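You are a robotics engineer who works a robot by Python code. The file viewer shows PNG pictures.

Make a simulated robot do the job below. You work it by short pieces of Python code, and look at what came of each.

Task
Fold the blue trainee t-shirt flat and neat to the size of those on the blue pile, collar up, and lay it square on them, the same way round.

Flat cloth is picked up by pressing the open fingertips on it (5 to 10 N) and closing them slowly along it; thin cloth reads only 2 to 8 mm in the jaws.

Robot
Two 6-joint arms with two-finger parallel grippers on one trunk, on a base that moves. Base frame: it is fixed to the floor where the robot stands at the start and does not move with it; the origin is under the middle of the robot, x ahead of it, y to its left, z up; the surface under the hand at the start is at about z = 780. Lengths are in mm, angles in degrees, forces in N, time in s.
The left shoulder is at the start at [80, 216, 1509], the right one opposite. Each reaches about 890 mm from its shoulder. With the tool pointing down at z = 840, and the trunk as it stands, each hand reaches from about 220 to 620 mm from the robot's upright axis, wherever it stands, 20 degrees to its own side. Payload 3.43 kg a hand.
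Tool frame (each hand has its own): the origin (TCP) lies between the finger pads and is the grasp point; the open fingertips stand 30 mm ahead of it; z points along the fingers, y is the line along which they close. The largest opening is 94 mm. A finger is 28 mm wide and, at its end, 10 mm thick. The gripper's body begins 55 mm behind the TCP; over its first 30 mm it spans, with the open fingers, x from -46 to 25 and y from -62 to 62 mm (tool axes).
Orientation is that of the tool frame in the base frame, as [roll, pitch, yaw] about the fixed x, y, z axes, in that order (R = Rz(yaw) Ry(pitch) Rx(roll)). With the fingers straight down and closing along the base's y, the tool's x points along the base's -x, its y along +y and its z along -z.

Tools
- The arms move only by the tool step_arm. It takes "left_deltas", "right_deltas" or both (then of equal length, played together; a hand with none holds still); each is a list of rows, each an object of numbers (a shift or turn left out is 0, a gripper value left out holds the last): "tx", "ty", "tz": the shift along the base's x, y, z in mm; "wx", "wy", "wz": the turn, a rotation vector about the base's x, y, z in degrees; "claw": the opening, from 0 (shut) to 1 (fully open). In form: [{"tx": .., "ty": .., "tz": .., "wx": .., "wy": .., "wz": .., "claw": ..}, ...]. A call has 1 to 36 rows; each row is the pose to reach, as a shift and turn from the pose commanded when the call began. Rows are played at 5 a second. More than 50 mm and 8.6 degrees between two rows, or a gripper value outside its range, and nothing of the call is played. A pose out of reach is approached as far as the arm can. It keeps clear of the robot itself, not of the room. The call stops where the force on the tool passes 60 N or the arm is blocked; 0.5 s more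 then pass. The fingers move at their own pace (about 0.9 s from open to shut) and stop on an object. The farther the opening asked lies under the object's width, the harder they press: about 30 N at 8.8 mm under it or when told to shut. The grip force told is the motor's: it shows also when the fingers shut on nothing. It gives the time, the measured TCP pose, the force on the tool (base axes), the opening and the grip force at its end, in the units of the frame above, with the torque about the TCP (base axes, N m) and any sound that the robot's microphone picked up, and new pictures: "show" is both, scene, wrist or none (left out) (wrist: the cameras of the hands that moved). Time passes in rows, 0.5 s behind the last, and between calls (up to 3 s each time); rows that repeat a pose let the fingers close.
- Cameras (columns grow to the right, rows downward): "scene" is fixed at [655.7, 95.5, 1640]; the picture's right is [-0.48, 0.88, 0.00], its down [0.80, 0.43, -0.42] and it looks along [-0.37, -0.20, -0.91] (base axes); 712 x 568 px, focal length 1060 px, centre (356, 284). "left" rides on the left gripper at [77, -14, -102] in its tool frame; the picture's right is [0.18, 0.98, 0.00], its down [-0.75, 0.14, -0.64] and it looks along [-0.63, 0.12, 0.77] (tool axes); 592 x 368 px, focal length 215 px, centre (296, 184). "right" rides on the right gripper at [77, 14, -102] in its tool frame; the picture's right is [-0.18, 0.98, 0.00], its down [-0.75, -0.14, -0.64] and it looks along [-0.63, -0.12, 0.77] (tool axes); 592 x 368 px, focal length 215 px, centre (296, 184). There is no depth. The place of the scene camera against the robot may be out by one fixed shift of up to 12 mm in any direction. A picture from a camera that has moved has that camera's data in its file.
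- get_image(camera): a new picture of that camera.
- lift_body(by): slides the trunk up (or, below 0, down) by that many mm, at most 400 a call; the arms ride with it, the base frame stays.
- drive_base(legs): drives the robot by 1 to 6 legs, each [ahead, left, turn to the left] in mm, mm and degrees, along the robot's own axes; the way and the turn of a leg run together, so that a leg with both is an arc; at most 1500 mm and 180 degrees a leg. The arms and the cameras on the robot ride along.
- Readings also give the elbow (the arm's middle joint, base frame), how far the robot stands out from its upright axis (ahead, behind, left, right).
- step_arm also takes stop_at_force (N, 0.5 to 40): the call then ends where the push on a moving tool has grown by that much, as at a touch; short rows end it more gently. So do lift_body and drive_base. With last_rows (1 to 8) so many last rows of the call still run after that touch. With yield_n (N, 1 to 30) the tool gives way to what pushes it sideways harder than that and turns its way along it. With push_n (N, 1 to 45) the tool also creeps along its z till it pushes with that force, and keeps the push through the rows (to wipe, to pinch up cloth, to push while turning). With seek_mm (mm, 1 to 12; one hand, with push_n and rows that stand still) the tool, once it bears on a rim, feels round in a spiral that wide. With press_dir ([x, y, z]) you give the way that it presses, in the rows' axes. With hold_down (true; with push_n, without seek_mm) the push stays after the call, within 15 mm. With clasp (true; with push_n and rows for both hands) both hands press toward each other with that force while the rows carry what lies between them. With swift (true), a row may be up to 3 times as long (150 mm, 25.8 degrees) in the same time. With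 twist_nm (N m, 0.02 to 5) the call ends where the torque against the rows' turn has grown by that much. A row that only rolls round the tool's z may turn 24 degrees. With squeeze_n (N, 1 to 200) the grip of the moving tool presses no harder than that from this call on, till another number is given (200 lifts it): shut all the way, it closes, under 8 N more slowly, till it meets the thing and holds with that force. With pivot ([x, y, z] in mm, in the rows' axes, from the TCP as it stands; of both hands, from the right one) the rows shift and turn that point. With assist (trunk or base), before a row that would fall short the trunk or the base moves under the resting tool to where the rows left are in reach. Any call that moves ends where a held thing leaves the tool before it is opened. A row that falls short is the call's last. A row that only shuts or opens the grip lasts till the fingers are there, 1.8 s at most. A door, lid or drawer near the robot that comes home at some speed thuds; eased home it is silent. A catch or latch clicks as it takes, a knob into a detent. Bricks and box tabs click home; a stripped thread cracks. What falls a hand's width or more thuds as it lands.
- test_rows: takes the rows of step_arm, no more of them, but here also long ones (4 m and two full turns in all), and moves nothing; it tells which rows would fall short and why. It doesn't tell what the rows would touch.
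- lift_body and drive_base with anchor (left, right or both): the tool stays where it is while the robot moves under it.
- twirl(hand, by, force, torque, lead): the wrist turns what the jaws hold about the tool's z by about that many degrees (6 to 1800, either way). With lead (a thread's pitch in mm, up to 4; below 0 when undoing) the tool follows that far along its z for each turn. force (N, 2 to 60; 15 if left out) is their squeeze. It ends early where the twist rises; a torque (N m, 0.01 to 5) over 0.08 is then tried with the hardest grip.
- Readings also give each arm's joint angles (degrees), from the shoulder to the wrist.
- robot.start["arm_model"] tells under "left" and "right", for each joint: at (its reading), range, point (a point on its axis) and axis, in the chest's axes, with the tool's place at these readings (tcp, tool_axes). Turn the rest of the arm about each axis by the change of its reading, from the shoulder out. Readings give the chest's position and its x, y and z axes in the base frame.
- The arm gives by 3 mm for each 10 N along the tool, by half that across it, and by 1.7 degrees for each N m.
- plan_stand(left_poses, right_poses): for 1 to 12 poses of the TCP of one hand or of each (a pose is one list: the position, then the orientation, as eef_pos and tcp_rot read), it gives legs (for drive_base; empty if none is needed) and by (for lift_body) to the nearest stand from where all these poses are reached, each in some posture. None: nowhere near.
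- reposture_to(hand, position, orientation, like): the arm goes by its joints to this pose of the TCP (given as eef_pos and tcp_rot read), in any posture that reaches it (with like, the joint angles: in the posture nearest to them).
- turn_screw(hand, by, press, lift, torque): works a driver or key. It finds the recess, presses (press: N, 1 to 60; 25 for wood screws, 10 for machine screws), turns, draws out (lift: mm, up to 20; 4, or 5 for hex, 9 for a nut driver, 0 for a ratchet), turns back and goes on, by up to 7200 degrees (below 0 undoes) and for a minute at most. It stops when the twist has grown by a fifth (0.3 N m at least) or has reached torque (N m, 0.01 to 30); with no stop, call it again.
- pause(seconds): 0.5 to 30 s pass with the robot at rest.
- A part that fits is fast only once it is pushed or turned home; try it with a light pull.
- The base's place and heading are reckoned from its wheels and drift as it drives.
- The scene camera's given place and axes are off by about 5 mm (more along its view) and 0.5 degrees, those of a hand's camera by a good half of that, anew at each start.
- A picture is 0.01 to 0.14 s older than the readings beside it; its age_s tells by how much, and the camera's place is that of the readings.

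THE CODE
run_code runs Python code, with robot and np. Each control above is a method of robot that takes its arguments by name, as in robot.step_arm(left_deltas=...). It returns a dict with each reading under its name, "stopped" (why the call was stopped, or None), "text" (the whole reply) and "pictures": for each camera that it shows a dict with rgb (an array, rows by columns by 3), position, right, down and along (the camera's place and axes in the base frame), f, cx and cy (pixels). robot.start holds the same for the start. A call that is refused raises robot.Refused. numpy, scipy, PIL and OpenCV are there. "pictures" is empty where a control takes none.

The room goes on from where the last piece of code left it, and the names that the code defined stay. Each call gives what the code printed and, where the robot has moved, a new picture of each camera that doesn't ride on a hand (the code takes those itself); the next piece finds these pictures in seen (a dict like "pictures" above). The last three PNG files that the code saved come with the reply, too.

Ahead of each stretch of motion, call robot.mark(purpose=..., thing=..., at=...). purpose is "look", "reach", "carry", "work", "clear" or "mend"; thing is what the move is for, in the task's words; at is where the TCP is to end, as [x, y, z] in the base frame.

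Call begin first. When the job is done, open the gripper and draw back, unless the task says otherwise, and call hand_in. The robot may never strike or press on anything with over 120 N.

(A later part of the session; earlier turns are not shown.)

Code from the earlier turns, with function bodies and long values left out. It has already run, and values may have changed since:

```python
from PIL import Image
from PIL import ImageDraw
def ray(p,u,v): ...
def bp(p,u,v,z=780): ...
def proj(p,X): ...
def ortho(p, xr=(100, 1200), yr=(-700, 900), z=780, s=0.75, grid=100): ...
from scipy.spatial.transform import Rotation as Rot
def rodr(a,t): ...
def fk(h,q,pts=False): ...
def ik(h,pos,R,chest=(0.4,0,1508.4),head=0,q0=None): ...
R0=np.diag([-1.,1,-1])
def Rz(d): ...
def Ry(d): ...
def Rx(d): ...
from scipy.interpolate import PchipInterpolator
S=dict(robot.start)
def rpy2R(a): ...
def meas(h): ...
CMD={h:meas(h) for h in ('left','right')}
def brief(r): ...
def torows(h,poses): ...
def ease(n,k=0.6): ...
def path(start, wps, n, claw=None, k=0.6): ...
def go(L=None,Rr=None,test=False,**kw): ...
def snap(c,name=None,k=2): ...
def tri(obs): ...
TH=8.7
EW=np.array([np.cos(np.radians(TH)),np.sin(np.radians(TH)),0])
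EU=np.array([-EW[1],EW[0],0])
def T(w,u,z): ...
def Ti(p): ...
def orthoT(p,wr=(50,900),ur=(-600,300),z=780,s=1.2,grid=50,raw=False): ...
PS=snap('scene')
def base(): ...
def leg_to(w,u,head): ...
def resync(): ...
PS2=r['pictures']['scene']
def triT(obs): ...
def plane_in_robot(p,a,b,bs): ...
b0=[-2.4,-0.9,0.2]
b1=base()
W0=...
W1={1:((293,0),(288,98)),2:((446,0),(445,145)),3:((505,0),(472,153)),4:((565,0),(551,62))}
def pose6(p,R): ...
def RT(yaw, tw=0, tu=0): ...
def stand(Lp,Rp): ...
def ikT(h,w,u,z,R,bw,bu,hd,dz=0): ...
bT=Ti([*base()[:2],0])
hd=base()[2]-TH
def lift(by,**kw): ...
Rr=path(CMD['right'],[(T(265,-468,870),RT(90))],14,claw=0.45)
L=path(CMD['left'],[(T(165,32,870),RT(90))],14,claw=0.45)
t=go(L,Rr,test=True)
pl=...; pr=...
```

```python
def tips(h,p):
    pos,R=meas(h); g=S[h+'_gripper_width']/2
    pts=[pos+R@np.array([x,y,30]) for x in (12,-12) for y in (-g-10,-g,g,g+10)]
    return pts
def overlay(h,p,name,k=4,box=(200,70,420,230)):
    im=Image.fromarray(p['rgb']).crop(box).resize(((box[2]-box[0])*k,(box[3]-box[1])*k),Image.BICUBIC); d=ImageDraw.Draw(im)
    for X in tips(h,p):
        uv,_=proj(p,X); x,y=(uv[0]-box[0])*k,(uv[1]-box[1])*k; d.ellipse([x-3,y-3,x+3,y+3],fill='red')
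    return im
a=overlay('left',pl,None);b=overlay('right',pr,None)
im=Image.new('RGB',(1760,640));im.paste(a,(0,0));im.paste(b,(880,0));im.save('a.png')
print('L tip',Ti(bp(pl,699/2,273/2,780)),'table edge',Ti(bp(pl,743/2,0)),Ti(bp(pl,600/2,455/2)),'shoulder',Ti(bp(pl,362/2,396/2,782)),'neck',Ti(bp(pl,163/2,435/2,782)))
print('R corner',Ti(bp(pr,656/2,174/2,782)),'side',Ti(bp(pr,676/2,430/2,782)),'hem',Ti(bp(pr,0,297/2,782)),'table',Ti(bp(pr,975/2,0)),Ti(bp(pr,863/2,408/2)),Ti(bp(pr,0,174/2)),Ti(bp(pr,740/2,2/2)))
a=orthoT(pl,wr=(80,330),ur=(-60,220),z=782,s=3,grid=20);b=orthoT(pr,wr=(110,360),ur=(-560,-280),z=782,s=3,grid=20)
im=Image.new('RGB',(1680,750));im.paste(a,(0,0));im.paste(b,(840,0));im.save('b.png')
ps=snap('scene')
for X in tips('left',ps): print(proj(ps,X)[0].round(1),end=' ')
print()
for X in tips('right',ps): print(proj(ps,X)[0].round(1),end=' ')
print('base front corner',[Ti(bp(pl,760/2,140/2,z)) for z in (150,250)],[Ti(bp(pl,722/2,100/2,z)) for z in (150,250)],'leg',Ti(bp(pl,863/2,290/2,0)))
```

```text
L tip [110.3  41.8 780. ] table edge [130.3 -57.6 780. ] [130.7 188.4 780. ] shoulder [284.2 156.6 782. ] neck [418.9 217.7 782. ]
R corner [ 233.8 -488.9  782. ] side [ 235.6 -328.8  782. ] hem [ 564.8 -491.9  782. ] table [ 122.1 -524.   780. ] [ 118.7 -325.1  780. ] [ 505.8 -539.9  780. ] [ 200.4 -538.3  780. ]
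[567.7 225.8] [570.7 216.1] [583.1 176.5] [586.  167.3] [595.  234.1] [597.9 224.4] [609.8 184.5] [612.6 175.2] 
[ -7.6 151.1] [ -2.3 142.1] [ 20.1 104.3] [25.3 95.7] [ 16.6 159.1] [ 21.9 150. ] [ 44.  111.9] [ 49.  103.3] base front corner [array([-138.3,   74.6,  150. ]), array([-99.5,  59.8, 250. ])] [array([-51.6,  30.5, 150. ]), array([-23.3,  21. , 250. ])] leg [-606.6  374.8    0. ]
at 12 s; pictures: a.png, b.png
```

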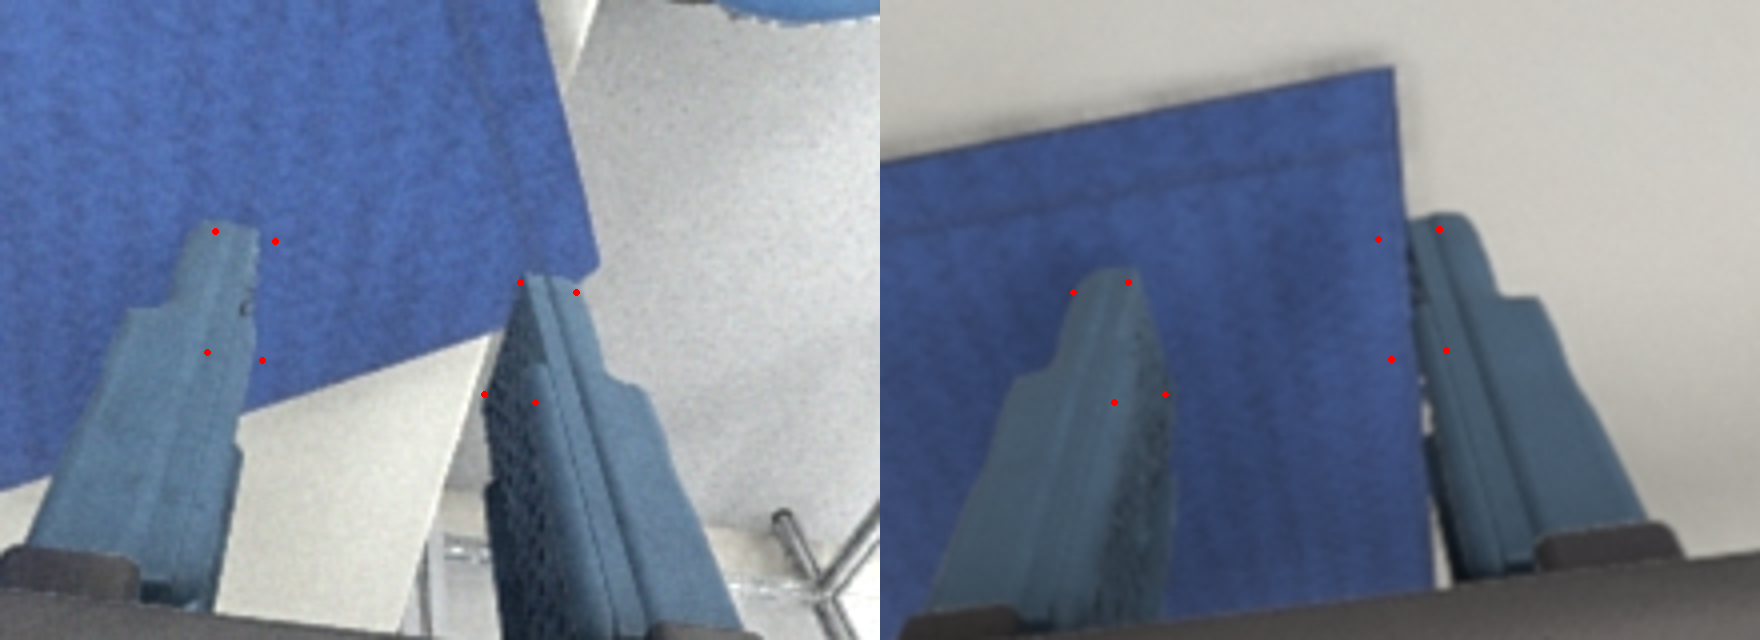

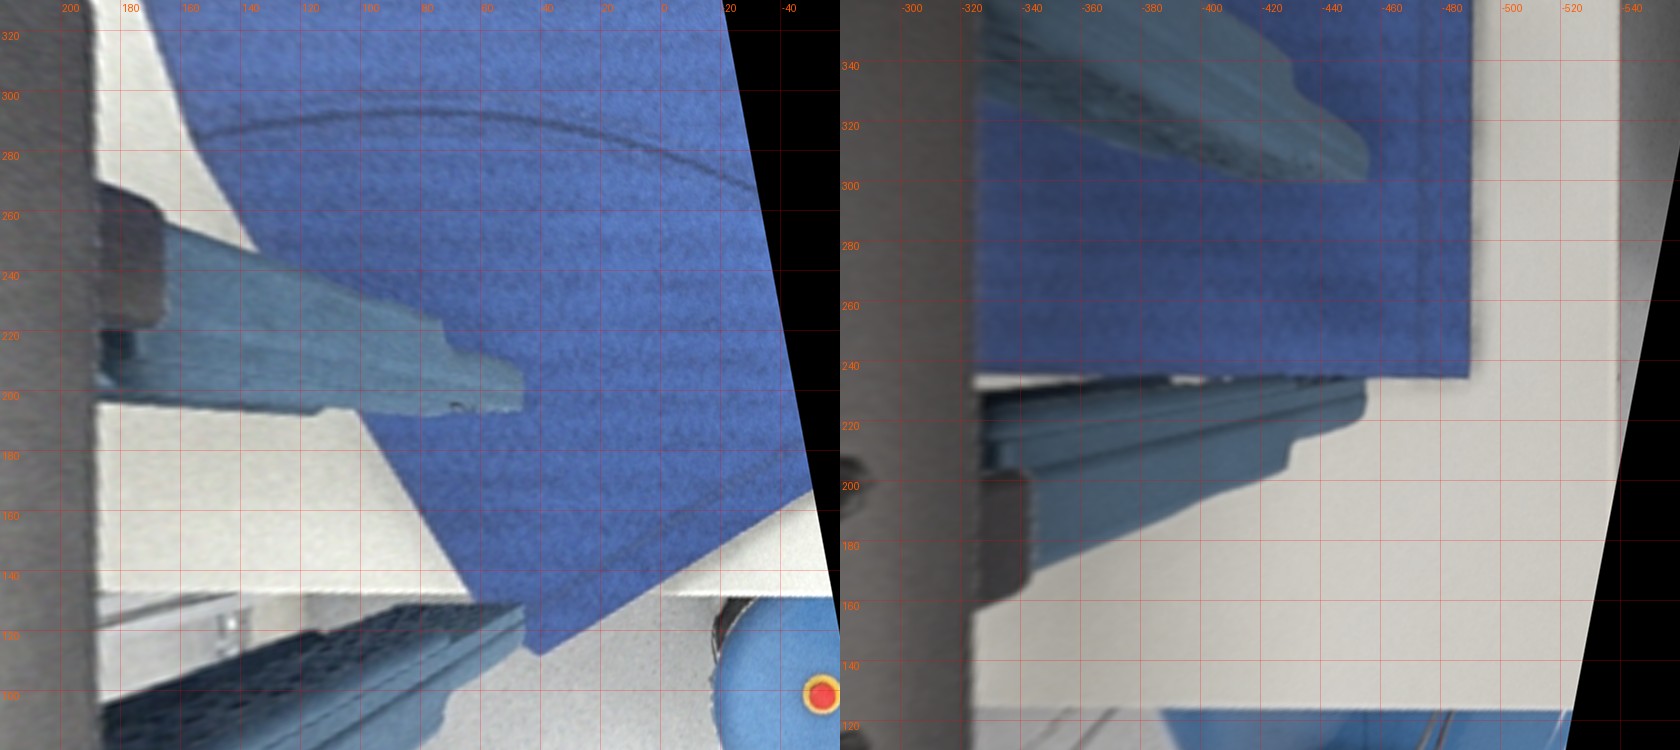

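```python
robot.mark(purpose='reach',thing='blue t-shirt, near sleeve and hem corner',at=T(163,33,811).tolist())
L=path(CMD['left'],[(T(163,33,819),RT(90))],4);Rr=path(CMD['right'],[(T(267,-470,819),RT(90))],4)
r=go(L,Rr)
def hold(h,n,claw=None): return [(CMD[h][0].copy(),CMD[h][1],claw)]*n
r=go(hold('left',3),hold('right',3),push_n=8)
print(r['text'][-900:])
def pair(name='a.png',k=3,box=(140,20,452,260)):
    global pl,pr
    pl=snap('left');pr=snap('right')
    w,h=(box[2]-box[0])*k,(box[3]-box[1])*k
    im=Image.new('RGB',(2*w,h))
    for i,p in enumerate((pl,pr)): im.paste(Image.fromarray(p['rgb']).crop(box).resize((w,h),Image.BICUBIC),(i*w,0))
    im.save(name)
pair()
print(Ti(meas('left')[0]),Ti(meas('right')[0]))
```

```text
t 12.9 stopped: None | base [-177.2, -243.7, 8.1] chest [-177.5, -242.3, 1398.6]
  left [156.0, 56.6, 818.2] [-180.0, 0.1, -81.3] F [1.3, -0.4, -1.2] w 42.0 gf 0.0 elb [-153.0, -24.0, 1035.0] q [6.3, -9.8, 0.0, 104.3, -0.2, -94.5, 84.2]
  right [335.1, -424.5, 818.2] [-180.0, -0.3, -81.4] F [0.7, 0.1, 0.5] w 42.9 gf 0.1 elb [16.0, -440.0, 1044.0] q [5.2, 7.5, 0.0, 85.4, -0.3, -92.9, -95.6]
  extra {"left joints allow a turn about the tool's z of": [250.0, -80.0], "right joints allow a turn about the tool's z of": [260.0, -70.0]}
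t 14.1 stopped: None | base [-177.3, -243.7, 8.1] chest [-179.0, -242.5, 1398.7]
  left [155.8, 56.6, 812.5] [-180.0, 0.1, -81.3] F [0.1, 1.0, 6.6] w 42.0 gf 0.0 elb [-152.0, -23.0, 1035.0] q [6.3, -9.6, 0.0, 103.0, -0.1, -93.4, 84.2]
  right [335.0, -423.7, 812.7] [-179.7, -0.4, -81.5] F [0.1, -0.5, 6.7] w 41.8 gf 0.1 elb [16.0, -440.0, 1045.0] q [5.0, 7.6, 0.0, 84.2, -0.3, -91.5, -95.4]
  extra {'left_mean force': [0.56, 0.64, 2.91], 'right_mean force': [0.51, -0.33, 3.56], "left joints allow a turn about the tool's z of": [250.0, -80.0], "right joints allow a turn about the tool's z of": [260.0, -70.0]}
  (cmd reset to measured) left
  (cmd reset to measured) right
t_torque: [0.0, 0.05, 0.16]
left_gripper_width: 42.0
left_finger_force: 0.0
left_joint angles: [6.3, -9.6, 0.0, 103.0, -0.1, -93.4, 84.2]
left_elbow: [-152.0, -23.0, 1035.0]
right_eef_pos: [335.0, -423.7, 812.7]
right_tcp_rot: [-179.7, -0.4, -81.5]
right_contact_force: [0.1, -0.5, 6.7]
right_mean force: [0.51, -0.33, 3.56]
right_wrist_torque: [0.17, -0.22, 0.01]
right_gripper_width: 41.8
right_finger_force: 0.1
right_joint angles: [5.0, 7.6, 0.0, 84.2, -0.3, -91.5, -95.4]
right_elbow: [16.0, -440.0, 1045.0]
left joints allow a turn about the tool's z of: [250.0, -80.0]
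right joints allow a turn about the tool's z of: [260.0, -70.0]
trunk travel left (down, up): [-730.0, 110.0]
robot x, y, heading: [-177.3, -243.7, 8.1]
stands out: [530.0, 380.0, 330.0, 360.0]
chest position: [-179.0, -242.5, 1398.7]
chest axes: [[0.9899, 0.1419, 0.001], [-0.1419, 0.9899, 0.0001], [-0.0009, -0.0002, 1.0]]
[162.6  32.4 812.5] [ 267.1 -469.5  812.7]
at 14 s; pictures: scene, a.png
```

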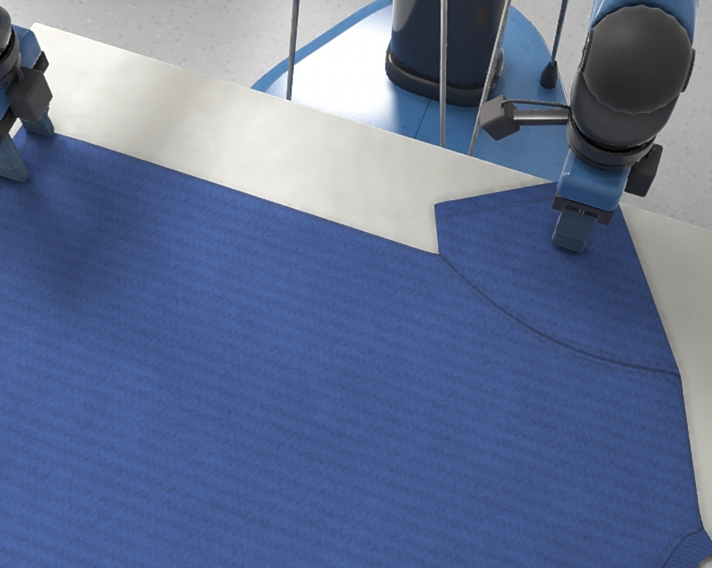

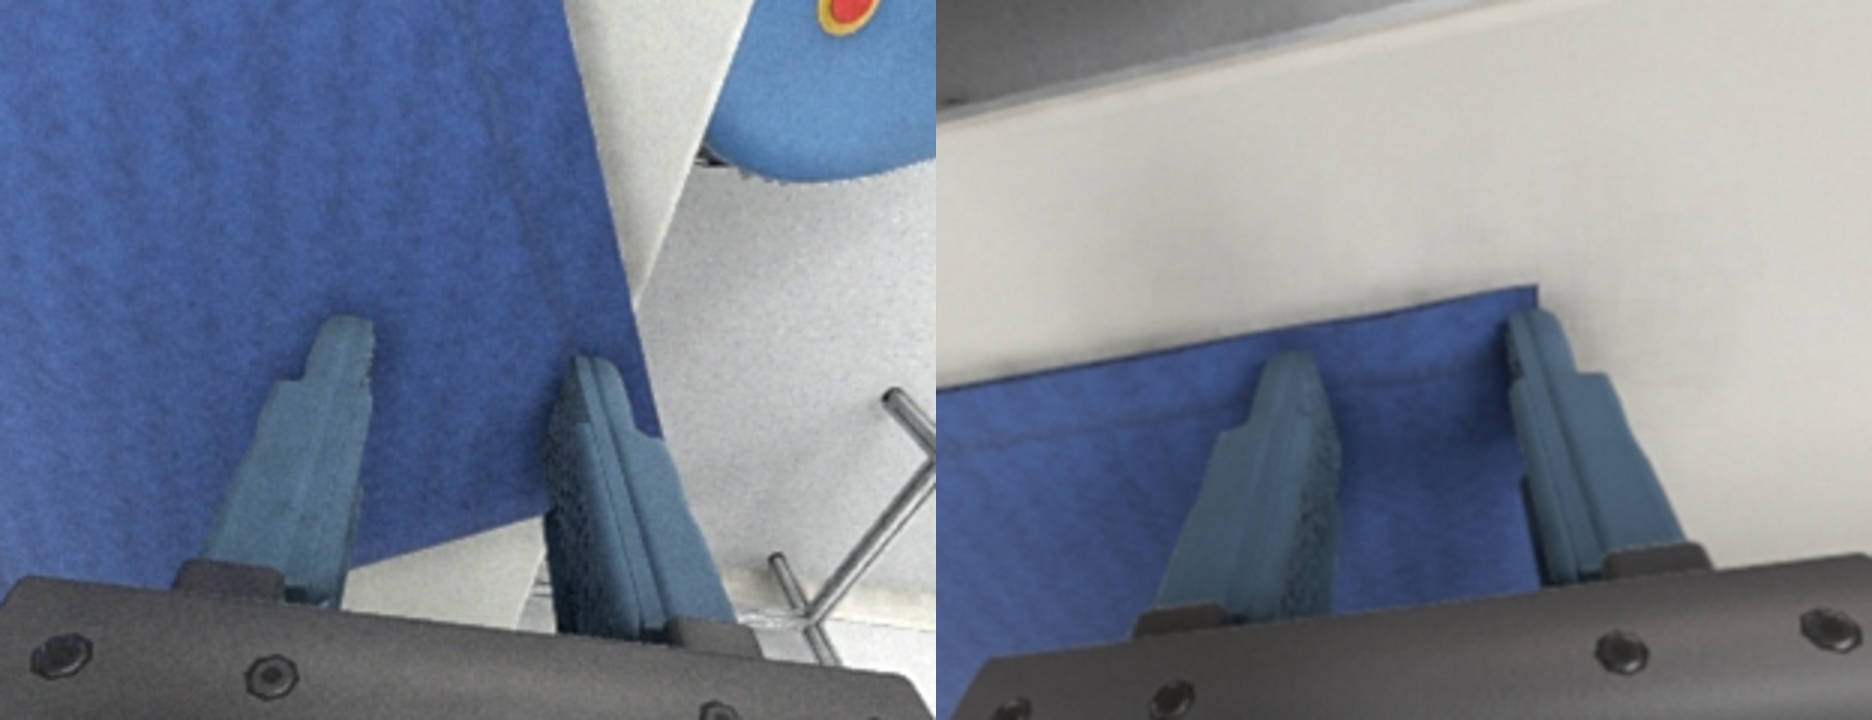

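```python
def pinch_rows(h,g0,n=8,shift=np.zeros(3)):
    p,R=CMD[h]
    return [(p+shift*min(1,(i+1)/n),R,max(0.0,g0/94*(1-(i+1)/n))) for i in range(n+1)]
r=go(pinch_rows('left',42),pinch_rows('right',42),push_n=8)
pair()
print(Ti(meas('left')[0]),Ti(meas('right')[0]))
```

```text
t 22.5 stopped: None | base [-177.2, -243.7, 8.1] chest [-179.6, -242.5, 1398.6]
  left [156.3, 57.0, 812.5] [-179.9, -0.3, -81.4] F [-0.2, 1.2, 7.8] w 6.2 gf 2.7 elb [-152.0, -23.0, 1035.0] q [6.6, -9.5, 0.0, 102.9, 0.3, -93.4, 83.8]
  right [334.9, -424.3, 812.8] [-179.8, -0.2, -81.2] F [-1.1, 0.4, 8.0] w 4.4 gf 30.5 elb [17.0, -440.0, 1045.0] q [5.2, 7.7, 0.0, 84.1, -0.2, -91.6, -95.8]
  extra {'left_mean force': [-0.04, 1.17, 7.78], 'right_mean force': [-0.48, 0.15, 8.06], "left joints allow a turn about the tool's z of": [250.0, -80.0], "right joints allow a turn about the tool's z of": [260.0, -70.0]}
  (cmd reset to measured) left
  (cmd reset to measured) right
[163.1  32.7 812.5] [ 266.9 -470.1  812.8]
at 23 s; pictures: scene, a.png
```

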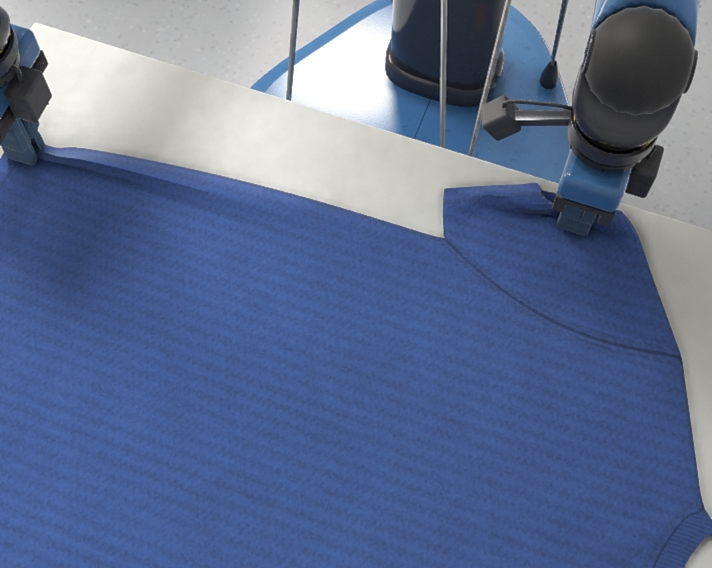

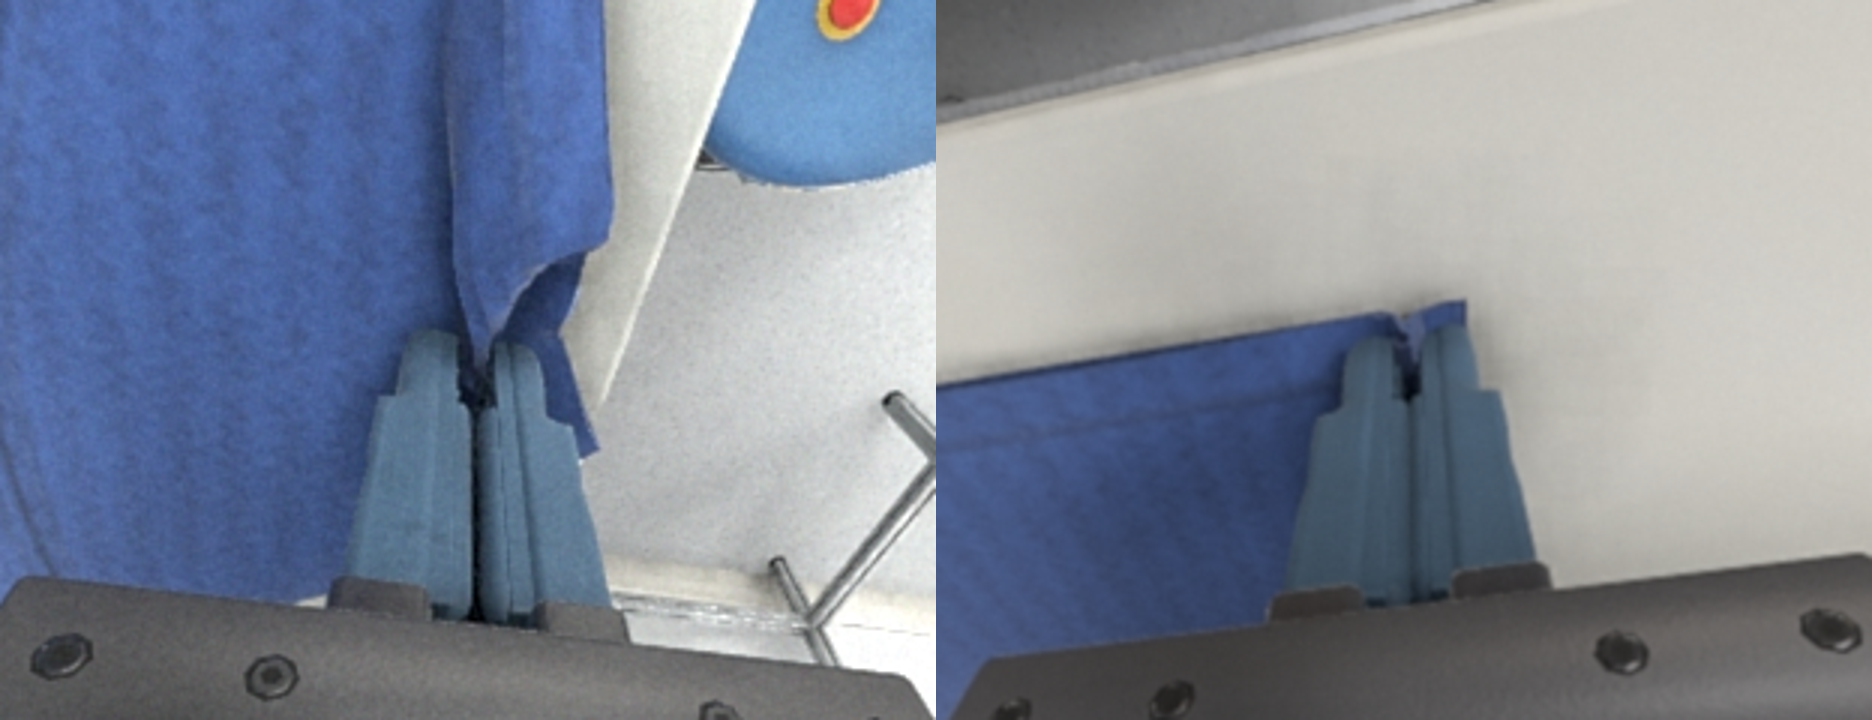

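```python
robot.mark(purpose='work',thing='blue t-shirt: draw it nearer',at=T(8,33,823).tolist())
L=path(CMD['left'],[(T(150,33,820),RT(90)),(T(8,33,823),RT(90))],10,claw=0,k=.9)
Rr=path(CMD['right'],[(T(254,-470,820),RT(90)),(T(112,-470,823),RT(90))],10,claw=0,k=.9)
t=go(L,Rr,test=True)
if 'every row' in t['text']:
    r=go(L,Rr)
    pl=snap('left','l.png'); pr=snap('right','r.png')
    ps=snap('scene'); orthoT(ps,wr=(-50,650),ur=(-600,300),z=783,s=1.3).save('a.png')
```

```text
every row is in reach
t 25.0 stopped: None | base [-177.2, -243.7, 8.1] chest [-177.4, -242.2, 1398.6]
  left [2.3, 34.4, 818.6] [-180.0, 0.2, -81.4] F [1.7, 0.1, -0.8] w 4.0 gf 29.6 elb [-291.0, -81.0, 1079.0] q [13.1, -34.3, 0.0, 121.1, -0.2, -86.8, 77.3]
  right [181.5, -447.3, 820.0] [179.9, 0.3, -81.2] F [-0.1, -0.9, -1.2] w 4.4 gf 29.9 elb [-137.0, -443.0, 1041.0] q [9.1, -16.8, 0.0, 110.6, 0.3, -94.0, -99.7]
  extra {"left joints allow a turn about the tool's z of": [250.0, -90.0], "right joints allow a turn about the tool's z of": [270.0, -70.0]}
  (cmd reset to measured) left
at 26 s; pictures: scene, l.png, r.png, a.png
```

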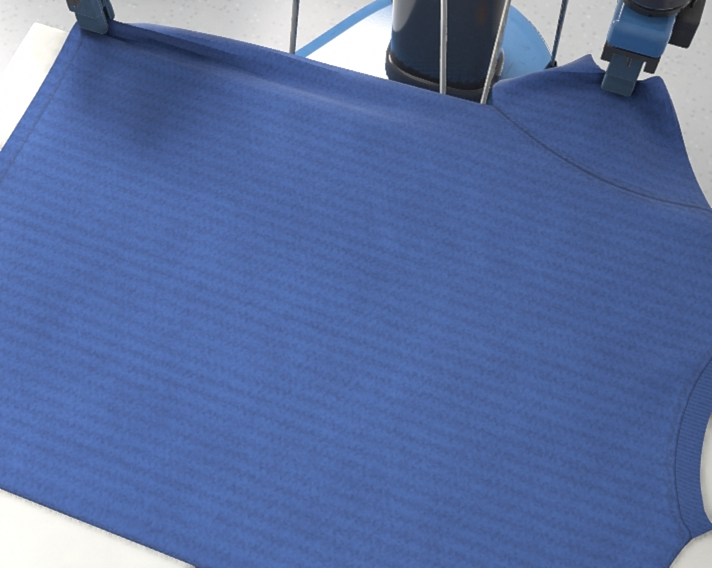

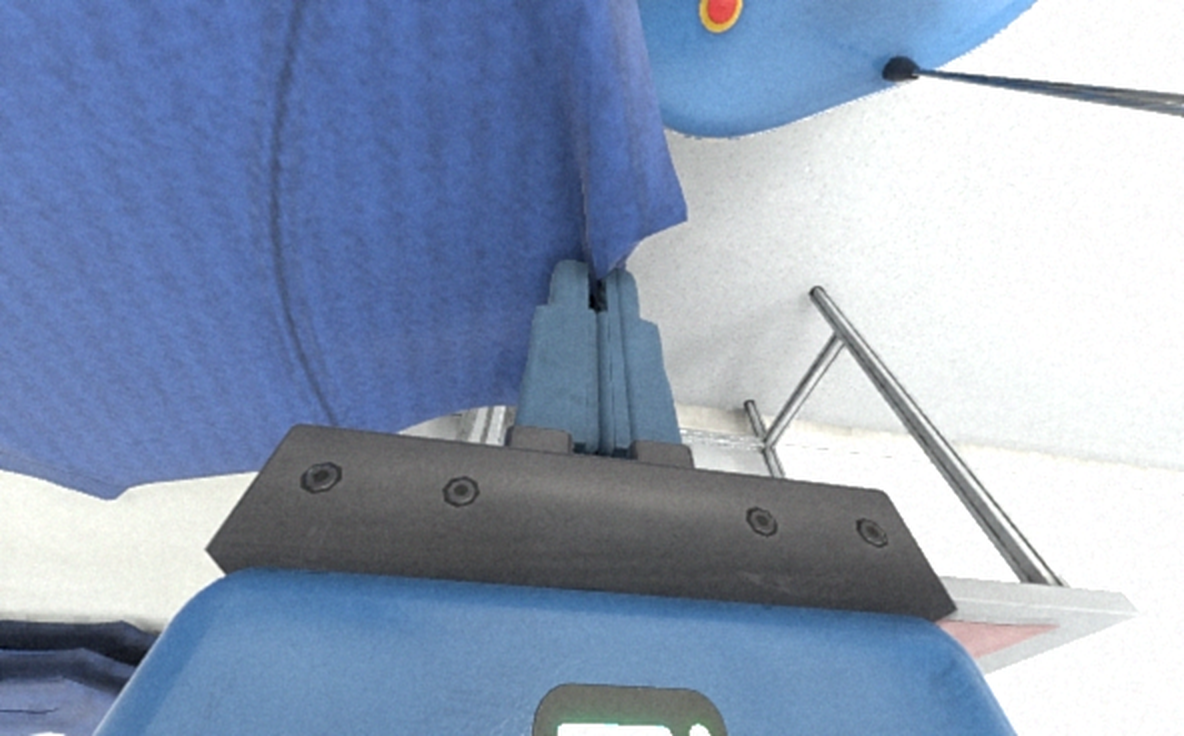

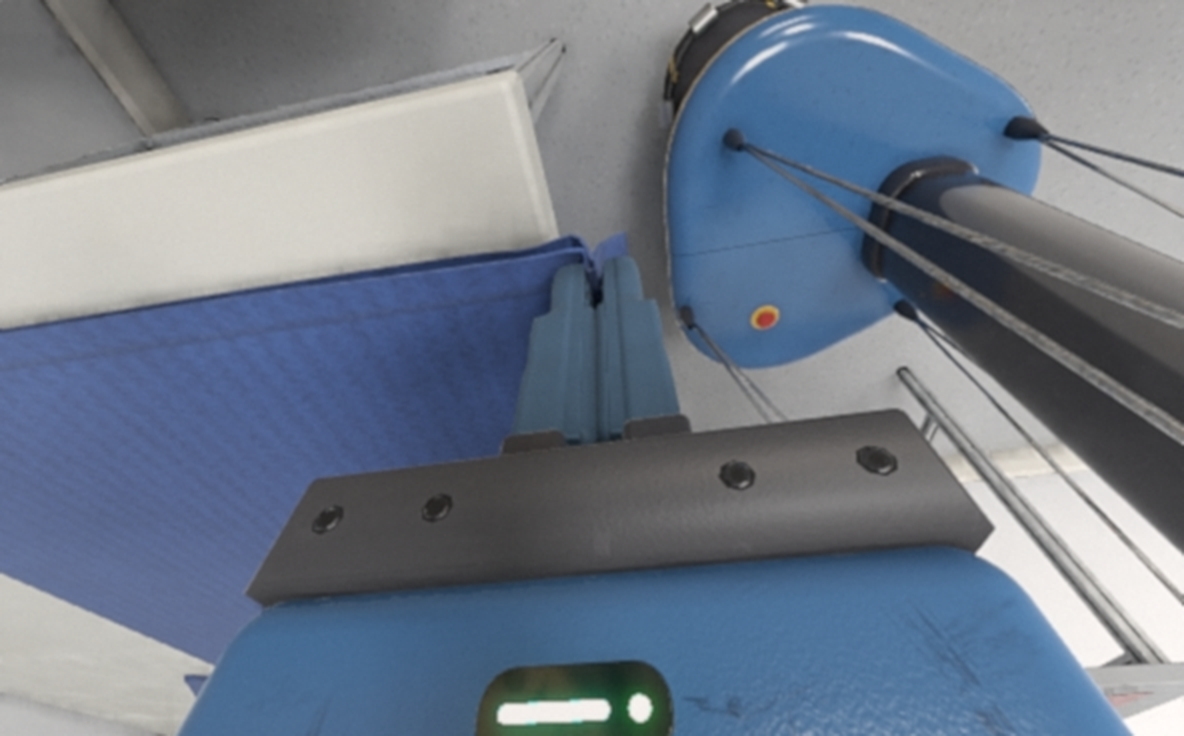

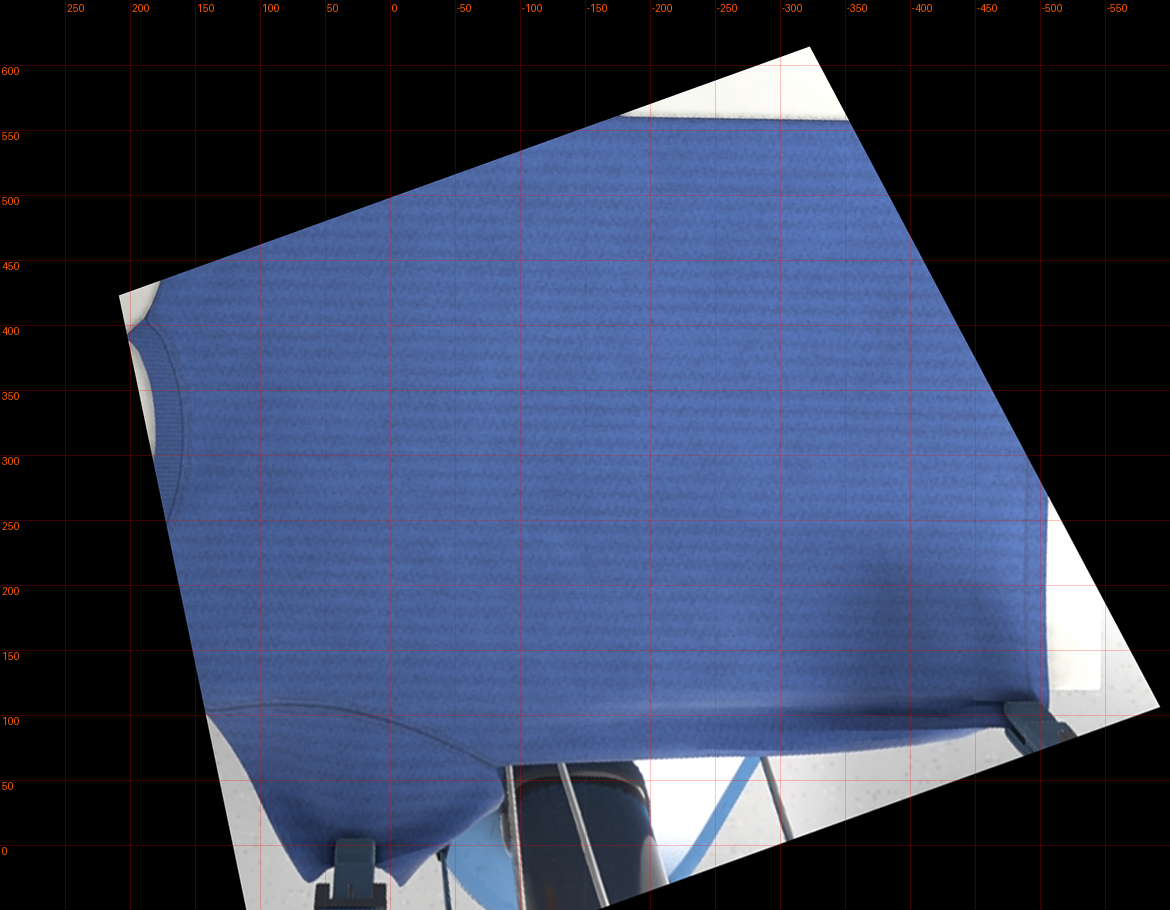

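```python
resync()
def tipT(w,u,h,R):  # TCP for a fingertip centre at (w,u), h above the pressed table level
    return T(w,u,782.5+h)-R@np.array([0,0,30.])
def arc(w0,u0,h0,w1,u1,h1,H,tilts,n,yaw=90,claw=0,k=.7):
    out=[]
    for t in ease(n,k):
        ph=np.pi*t; s=(1-np.cos(ph))/2; s=.65*s+.35*t
        w=w0+(w1-w0)*s; u=u0+(u1-u0)*s; h=h0+(h1-h0)*s+(H-(h0+h1)/2)*np.sin(ph)
        R=RT(yaw,float(PchipInterpolator(np.linspace(0,1,len(tilts)),tilts)(t)))
        out.append((tipT(w,u,h,R),R,claw))
    return out
L=arc(8,33,6,348,30,16,135,[0,6,6,-4,-12],18)
Rr=arc(112,-470,7,226,-471,16,62,[0,2,0,-8,-15],18)
t=go(L,Rr,test=True)
if 'every row' in t['text']:
    robot.mark(purpose='work',thing='blue t-shirt: fold the near side in',at=L[-1][0].tolist())
    r=go(L,Rr)
    pl=snap('left','l.png'); pr=snap('right','r.png')
    ps=snap('scene'); orthoT(ps,wr=(50,650),ur=(-600,300),z=786,s=1.4).save('a.png')
```

```text
every row is in reach
t 29.8 stopped: None | base [-177.2, -243.7, 8.1] chest [-177.6, -242.2, 1398.6]
  left [346.0, 82.6, 827.3] [167.9, 0.0, -81.2] F [-0.7, -1.1, -0.7] w 3.7 gf 29.8 elb [85.0, 27.0, 1107.0] q [3.5, 31.1, 0.0, 51.1, -0.6, -94.3, 87.2]
  right [301.9, -429.9, 827.1] [165.3, -0.4, -81.6] F [-1.2, -0.8, -0.7] w 4.4 gf 30.1 elb [35.0, -439.0, 1049.0] q [5.0, 10.6, 0.0, 81.8, -1.8, -107.0, -95.5]
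  extra {"left joints allow a turn about the tool's z of": [260.0, -80.0], "right joints allow a turn about the tool's z of": [260.0, -70.0]}
at 30 s; pictures: scene, l.png, r.png, a.png
```

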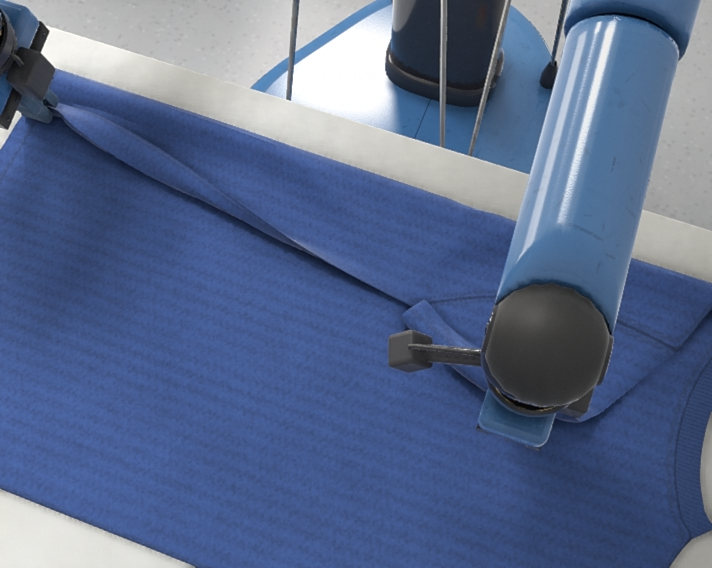

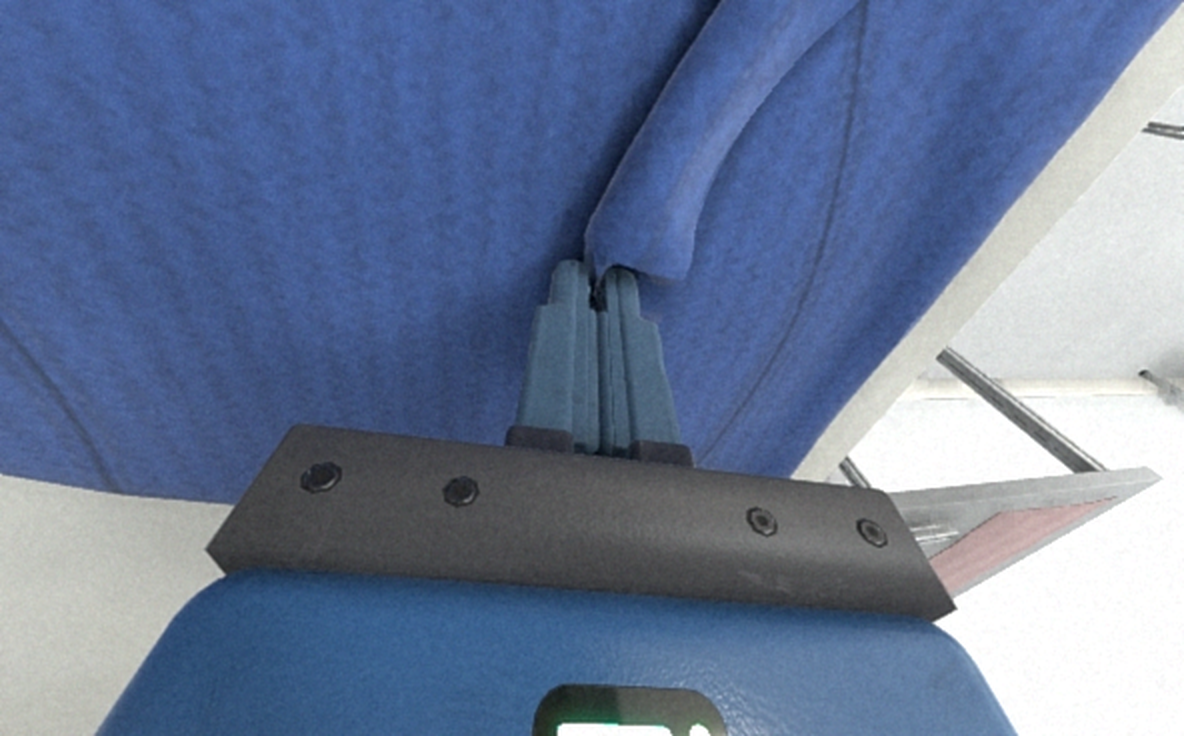

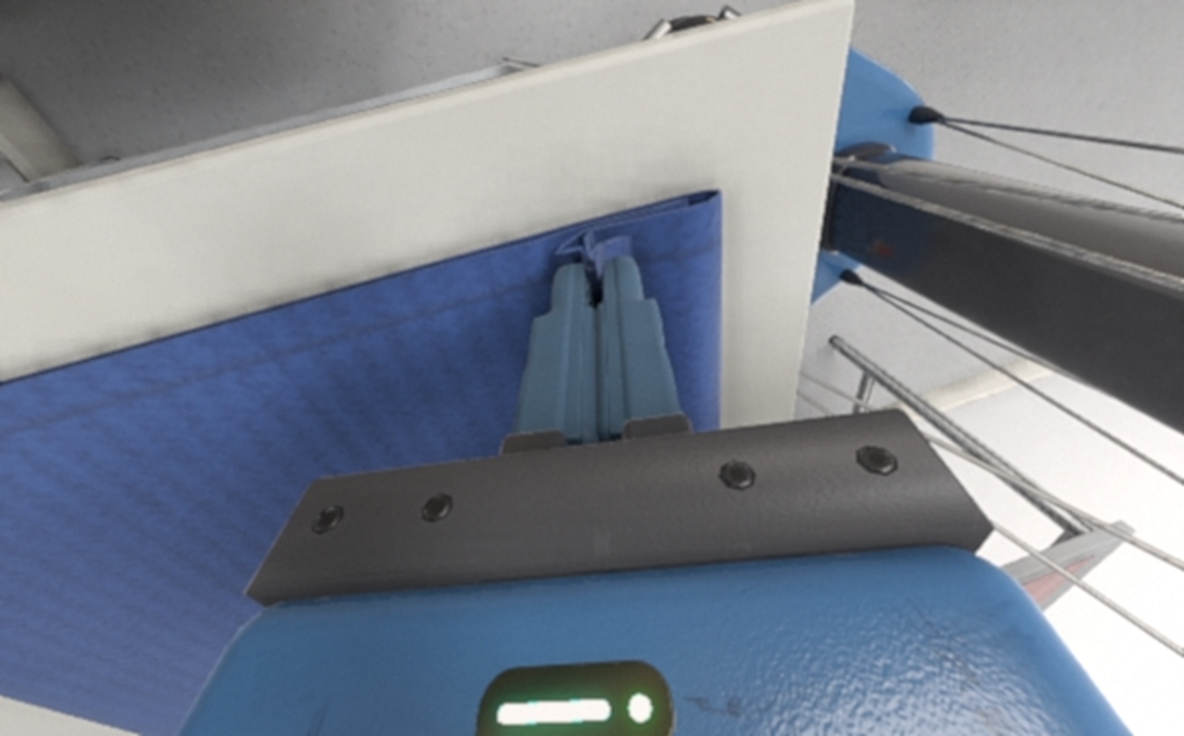

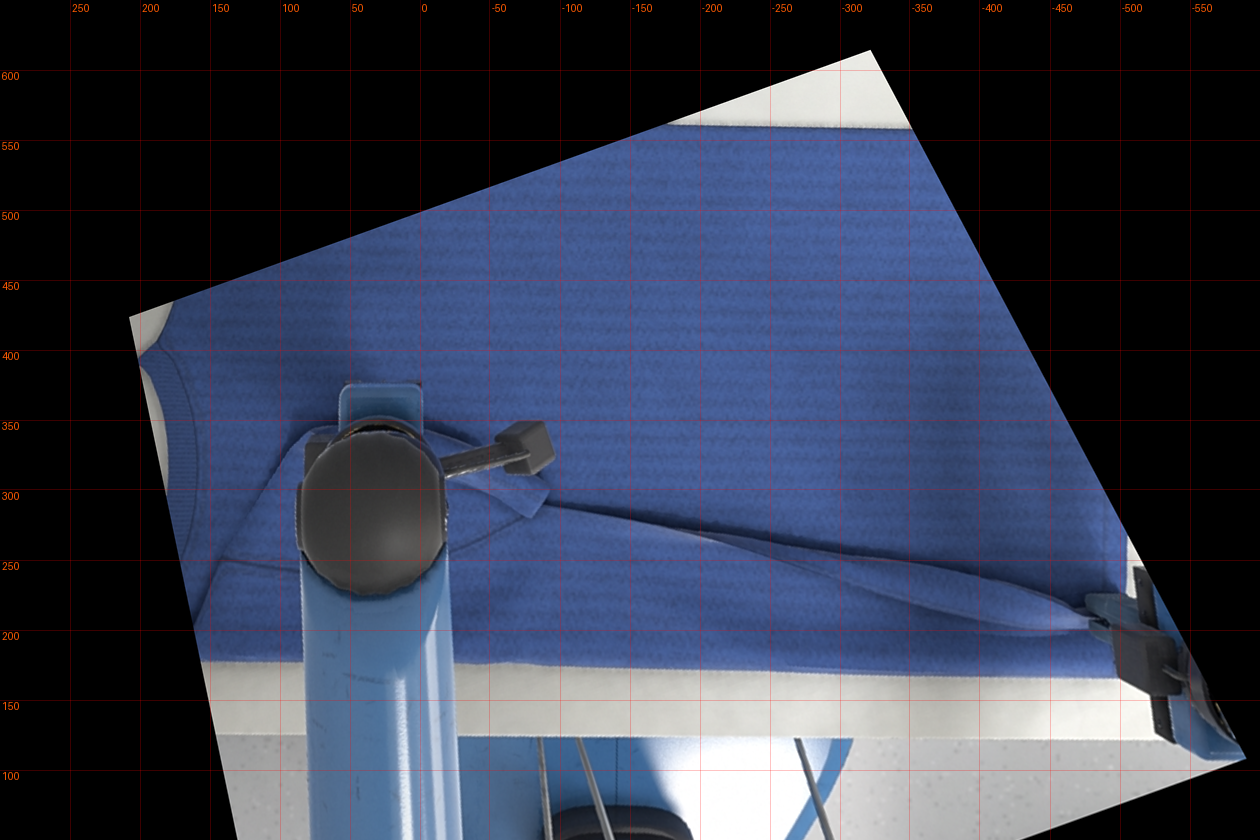

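```python
robot.mark(purpose='clear',thing='blue t-shirt: let the near flap go',at=CMD['left'][0].tolist())
r=go(hold('left',1,0.45),hold('right',1,0.45))
pair('b.png',k=2,box=(80,0,532,260))
ps=snap('scene'); orthoT(ps,wr=(100,450),ur=(-560,220),z=786,s=1.8).save('a.png')
```

```text
t 31.4 stopped: None | base [-177.2, -243.7, 8.1] chest [-177.4, -242.2, 1398.5]
  left [346.1, 82.6, 826.9] [167.8, 0.0, -81.2] F [-0.4, -0.8, -1.0] w 42.9 gf 0.0 elb [85.0, 27.0, 1108.0] q [3.5, 31.1, 0.0, 51.0, -0.6, -94.3, 87.2]
  right [302.8, -430.6, 827.1] [164.7, -0.2, -81.6] F [-1.0, -0.2, -1.1] w 42.2 gf 0.0 elb [38.0, -439.0, 1050.0] q [5.1, 11.0, 0.0, 81.1, -1.7, -107.4, -95.7]
  extra {'left_mean force': [-0.55, -0.94, -0.99], 'right_mean force': [-0.91, -0.41, -1.0], "left joints allow a turn about the tool's z of": [260.0, -80.0], "right joints allow a turn about the tool's z of": [260.0, -70.0]}
at 32 s; pictures: scene, b.png, a.png
```

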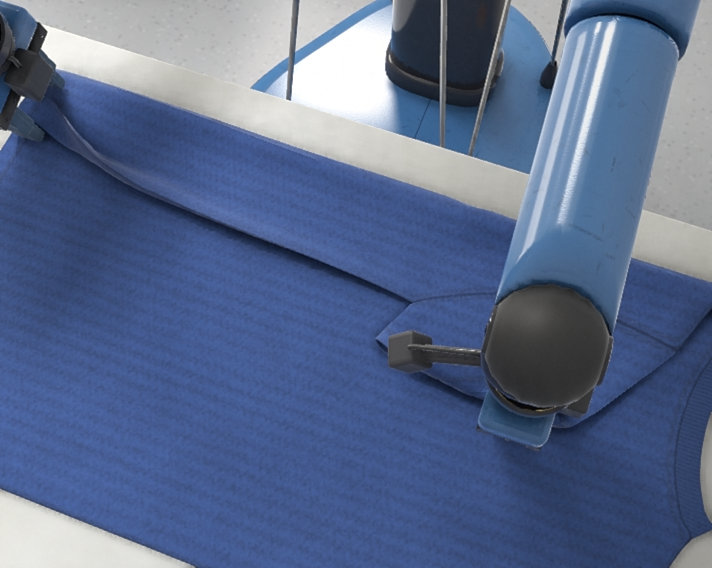

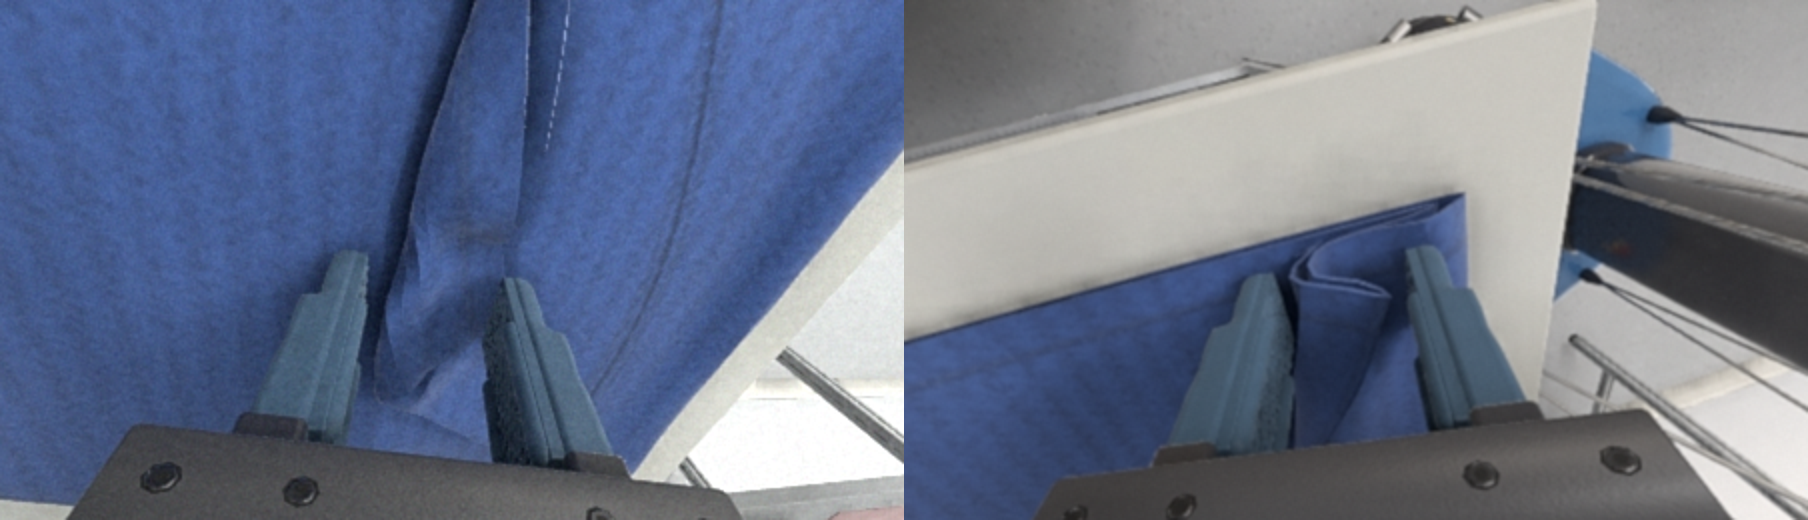

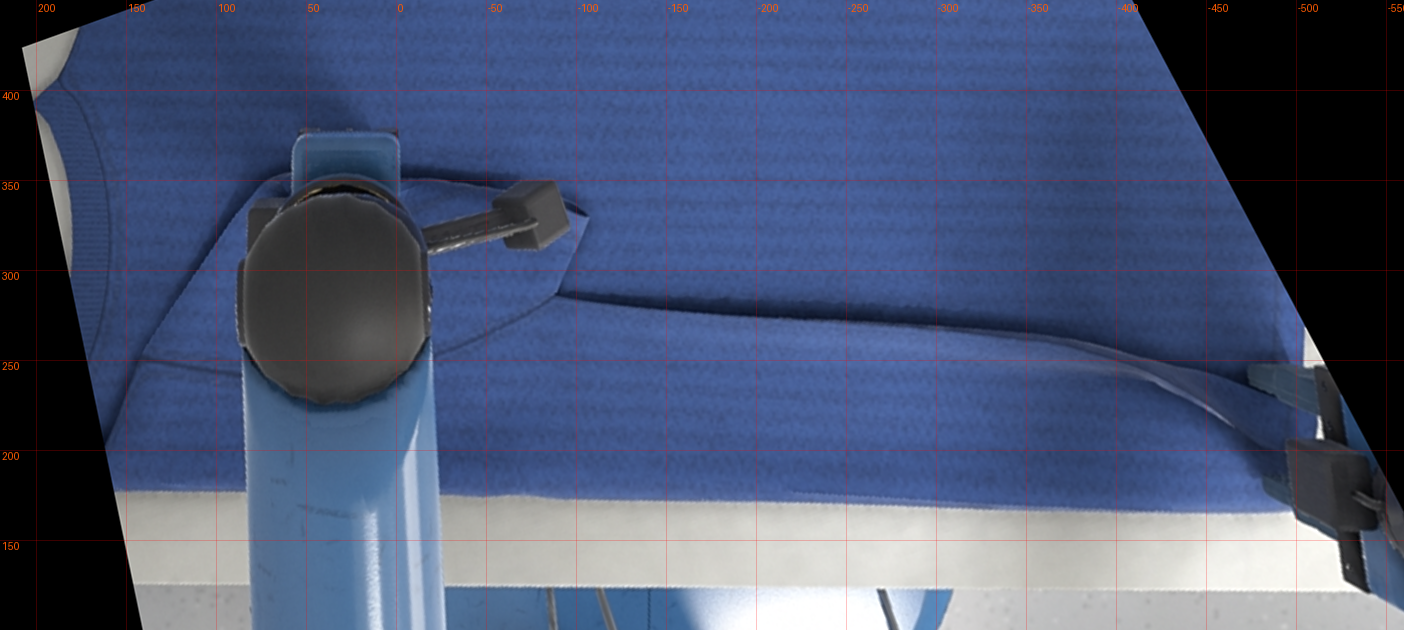

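```python
def tp(w,u,h,tw=0,yaw=90,tu=0):
    R=RT(yaw,tw,tu); return (tipT(w,u,h,R),R)
L=path(CMD['left'],[tp(385,30,13,-3),tp(432,30,13,2),tp(455,30,50,2),tp(462,32,150,0)],14,claw=0.45)
Rr=path(CMD['right'],[tp(255,-470,14,-6),tp(298,-470,14,0),tp(322,-470,50,0),tp(330,-468,150,0)],14,claw=0.45)
t=go(L,Rr,test=True)
if 'every row' in t['text']:
    robot.mark(purpose='clear',thing='blue t-shirt: smooth the near flap and draw back',at=L[-1][0].tolist())
    r=go(L,Rr)
    pl=snap('left','l.png'); pr=snap('right','r.png')
    ps=snap('scene'); orthoT(ps,wr=(100,600),ur=(-560,220),z=786,s=1.7).save('a.png')
```

```text
every row is in reach
t 35.7 stopped: None | base [-177.2, -243.7, 8.1] chest [-177.3, -242.2, 1398.6]
  left [452.1, 100.8, 961.8] [179.7, 0.1, -81.2] F [-0.4, 0.8, -0.8] w 42.9 gf 0.1 elb [140.0, 37.0, 1159.0] q [3.3, 43.0, 0.0, 55.1, -0.1, -98.4, 87.3]
  right [397.1, -412.9, 962.3] [180.0, 0.0, -81.6] F [-0.2, 0.0, -0.5] w 42.2 gf 0.1 elb [93.0, -433.0, 1072.0] q [4.3, 20.4, 0.0, 93.7, 0.0, -114.1, -94.5]
  extra {"left joints allow a turn about the tool's z of": [260.0, -80.0], "right joints allow a turn about the tool's z of": [260.0, -70.0]}
at 36 s; pictures: scene, l.png, r.png, a.png
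```

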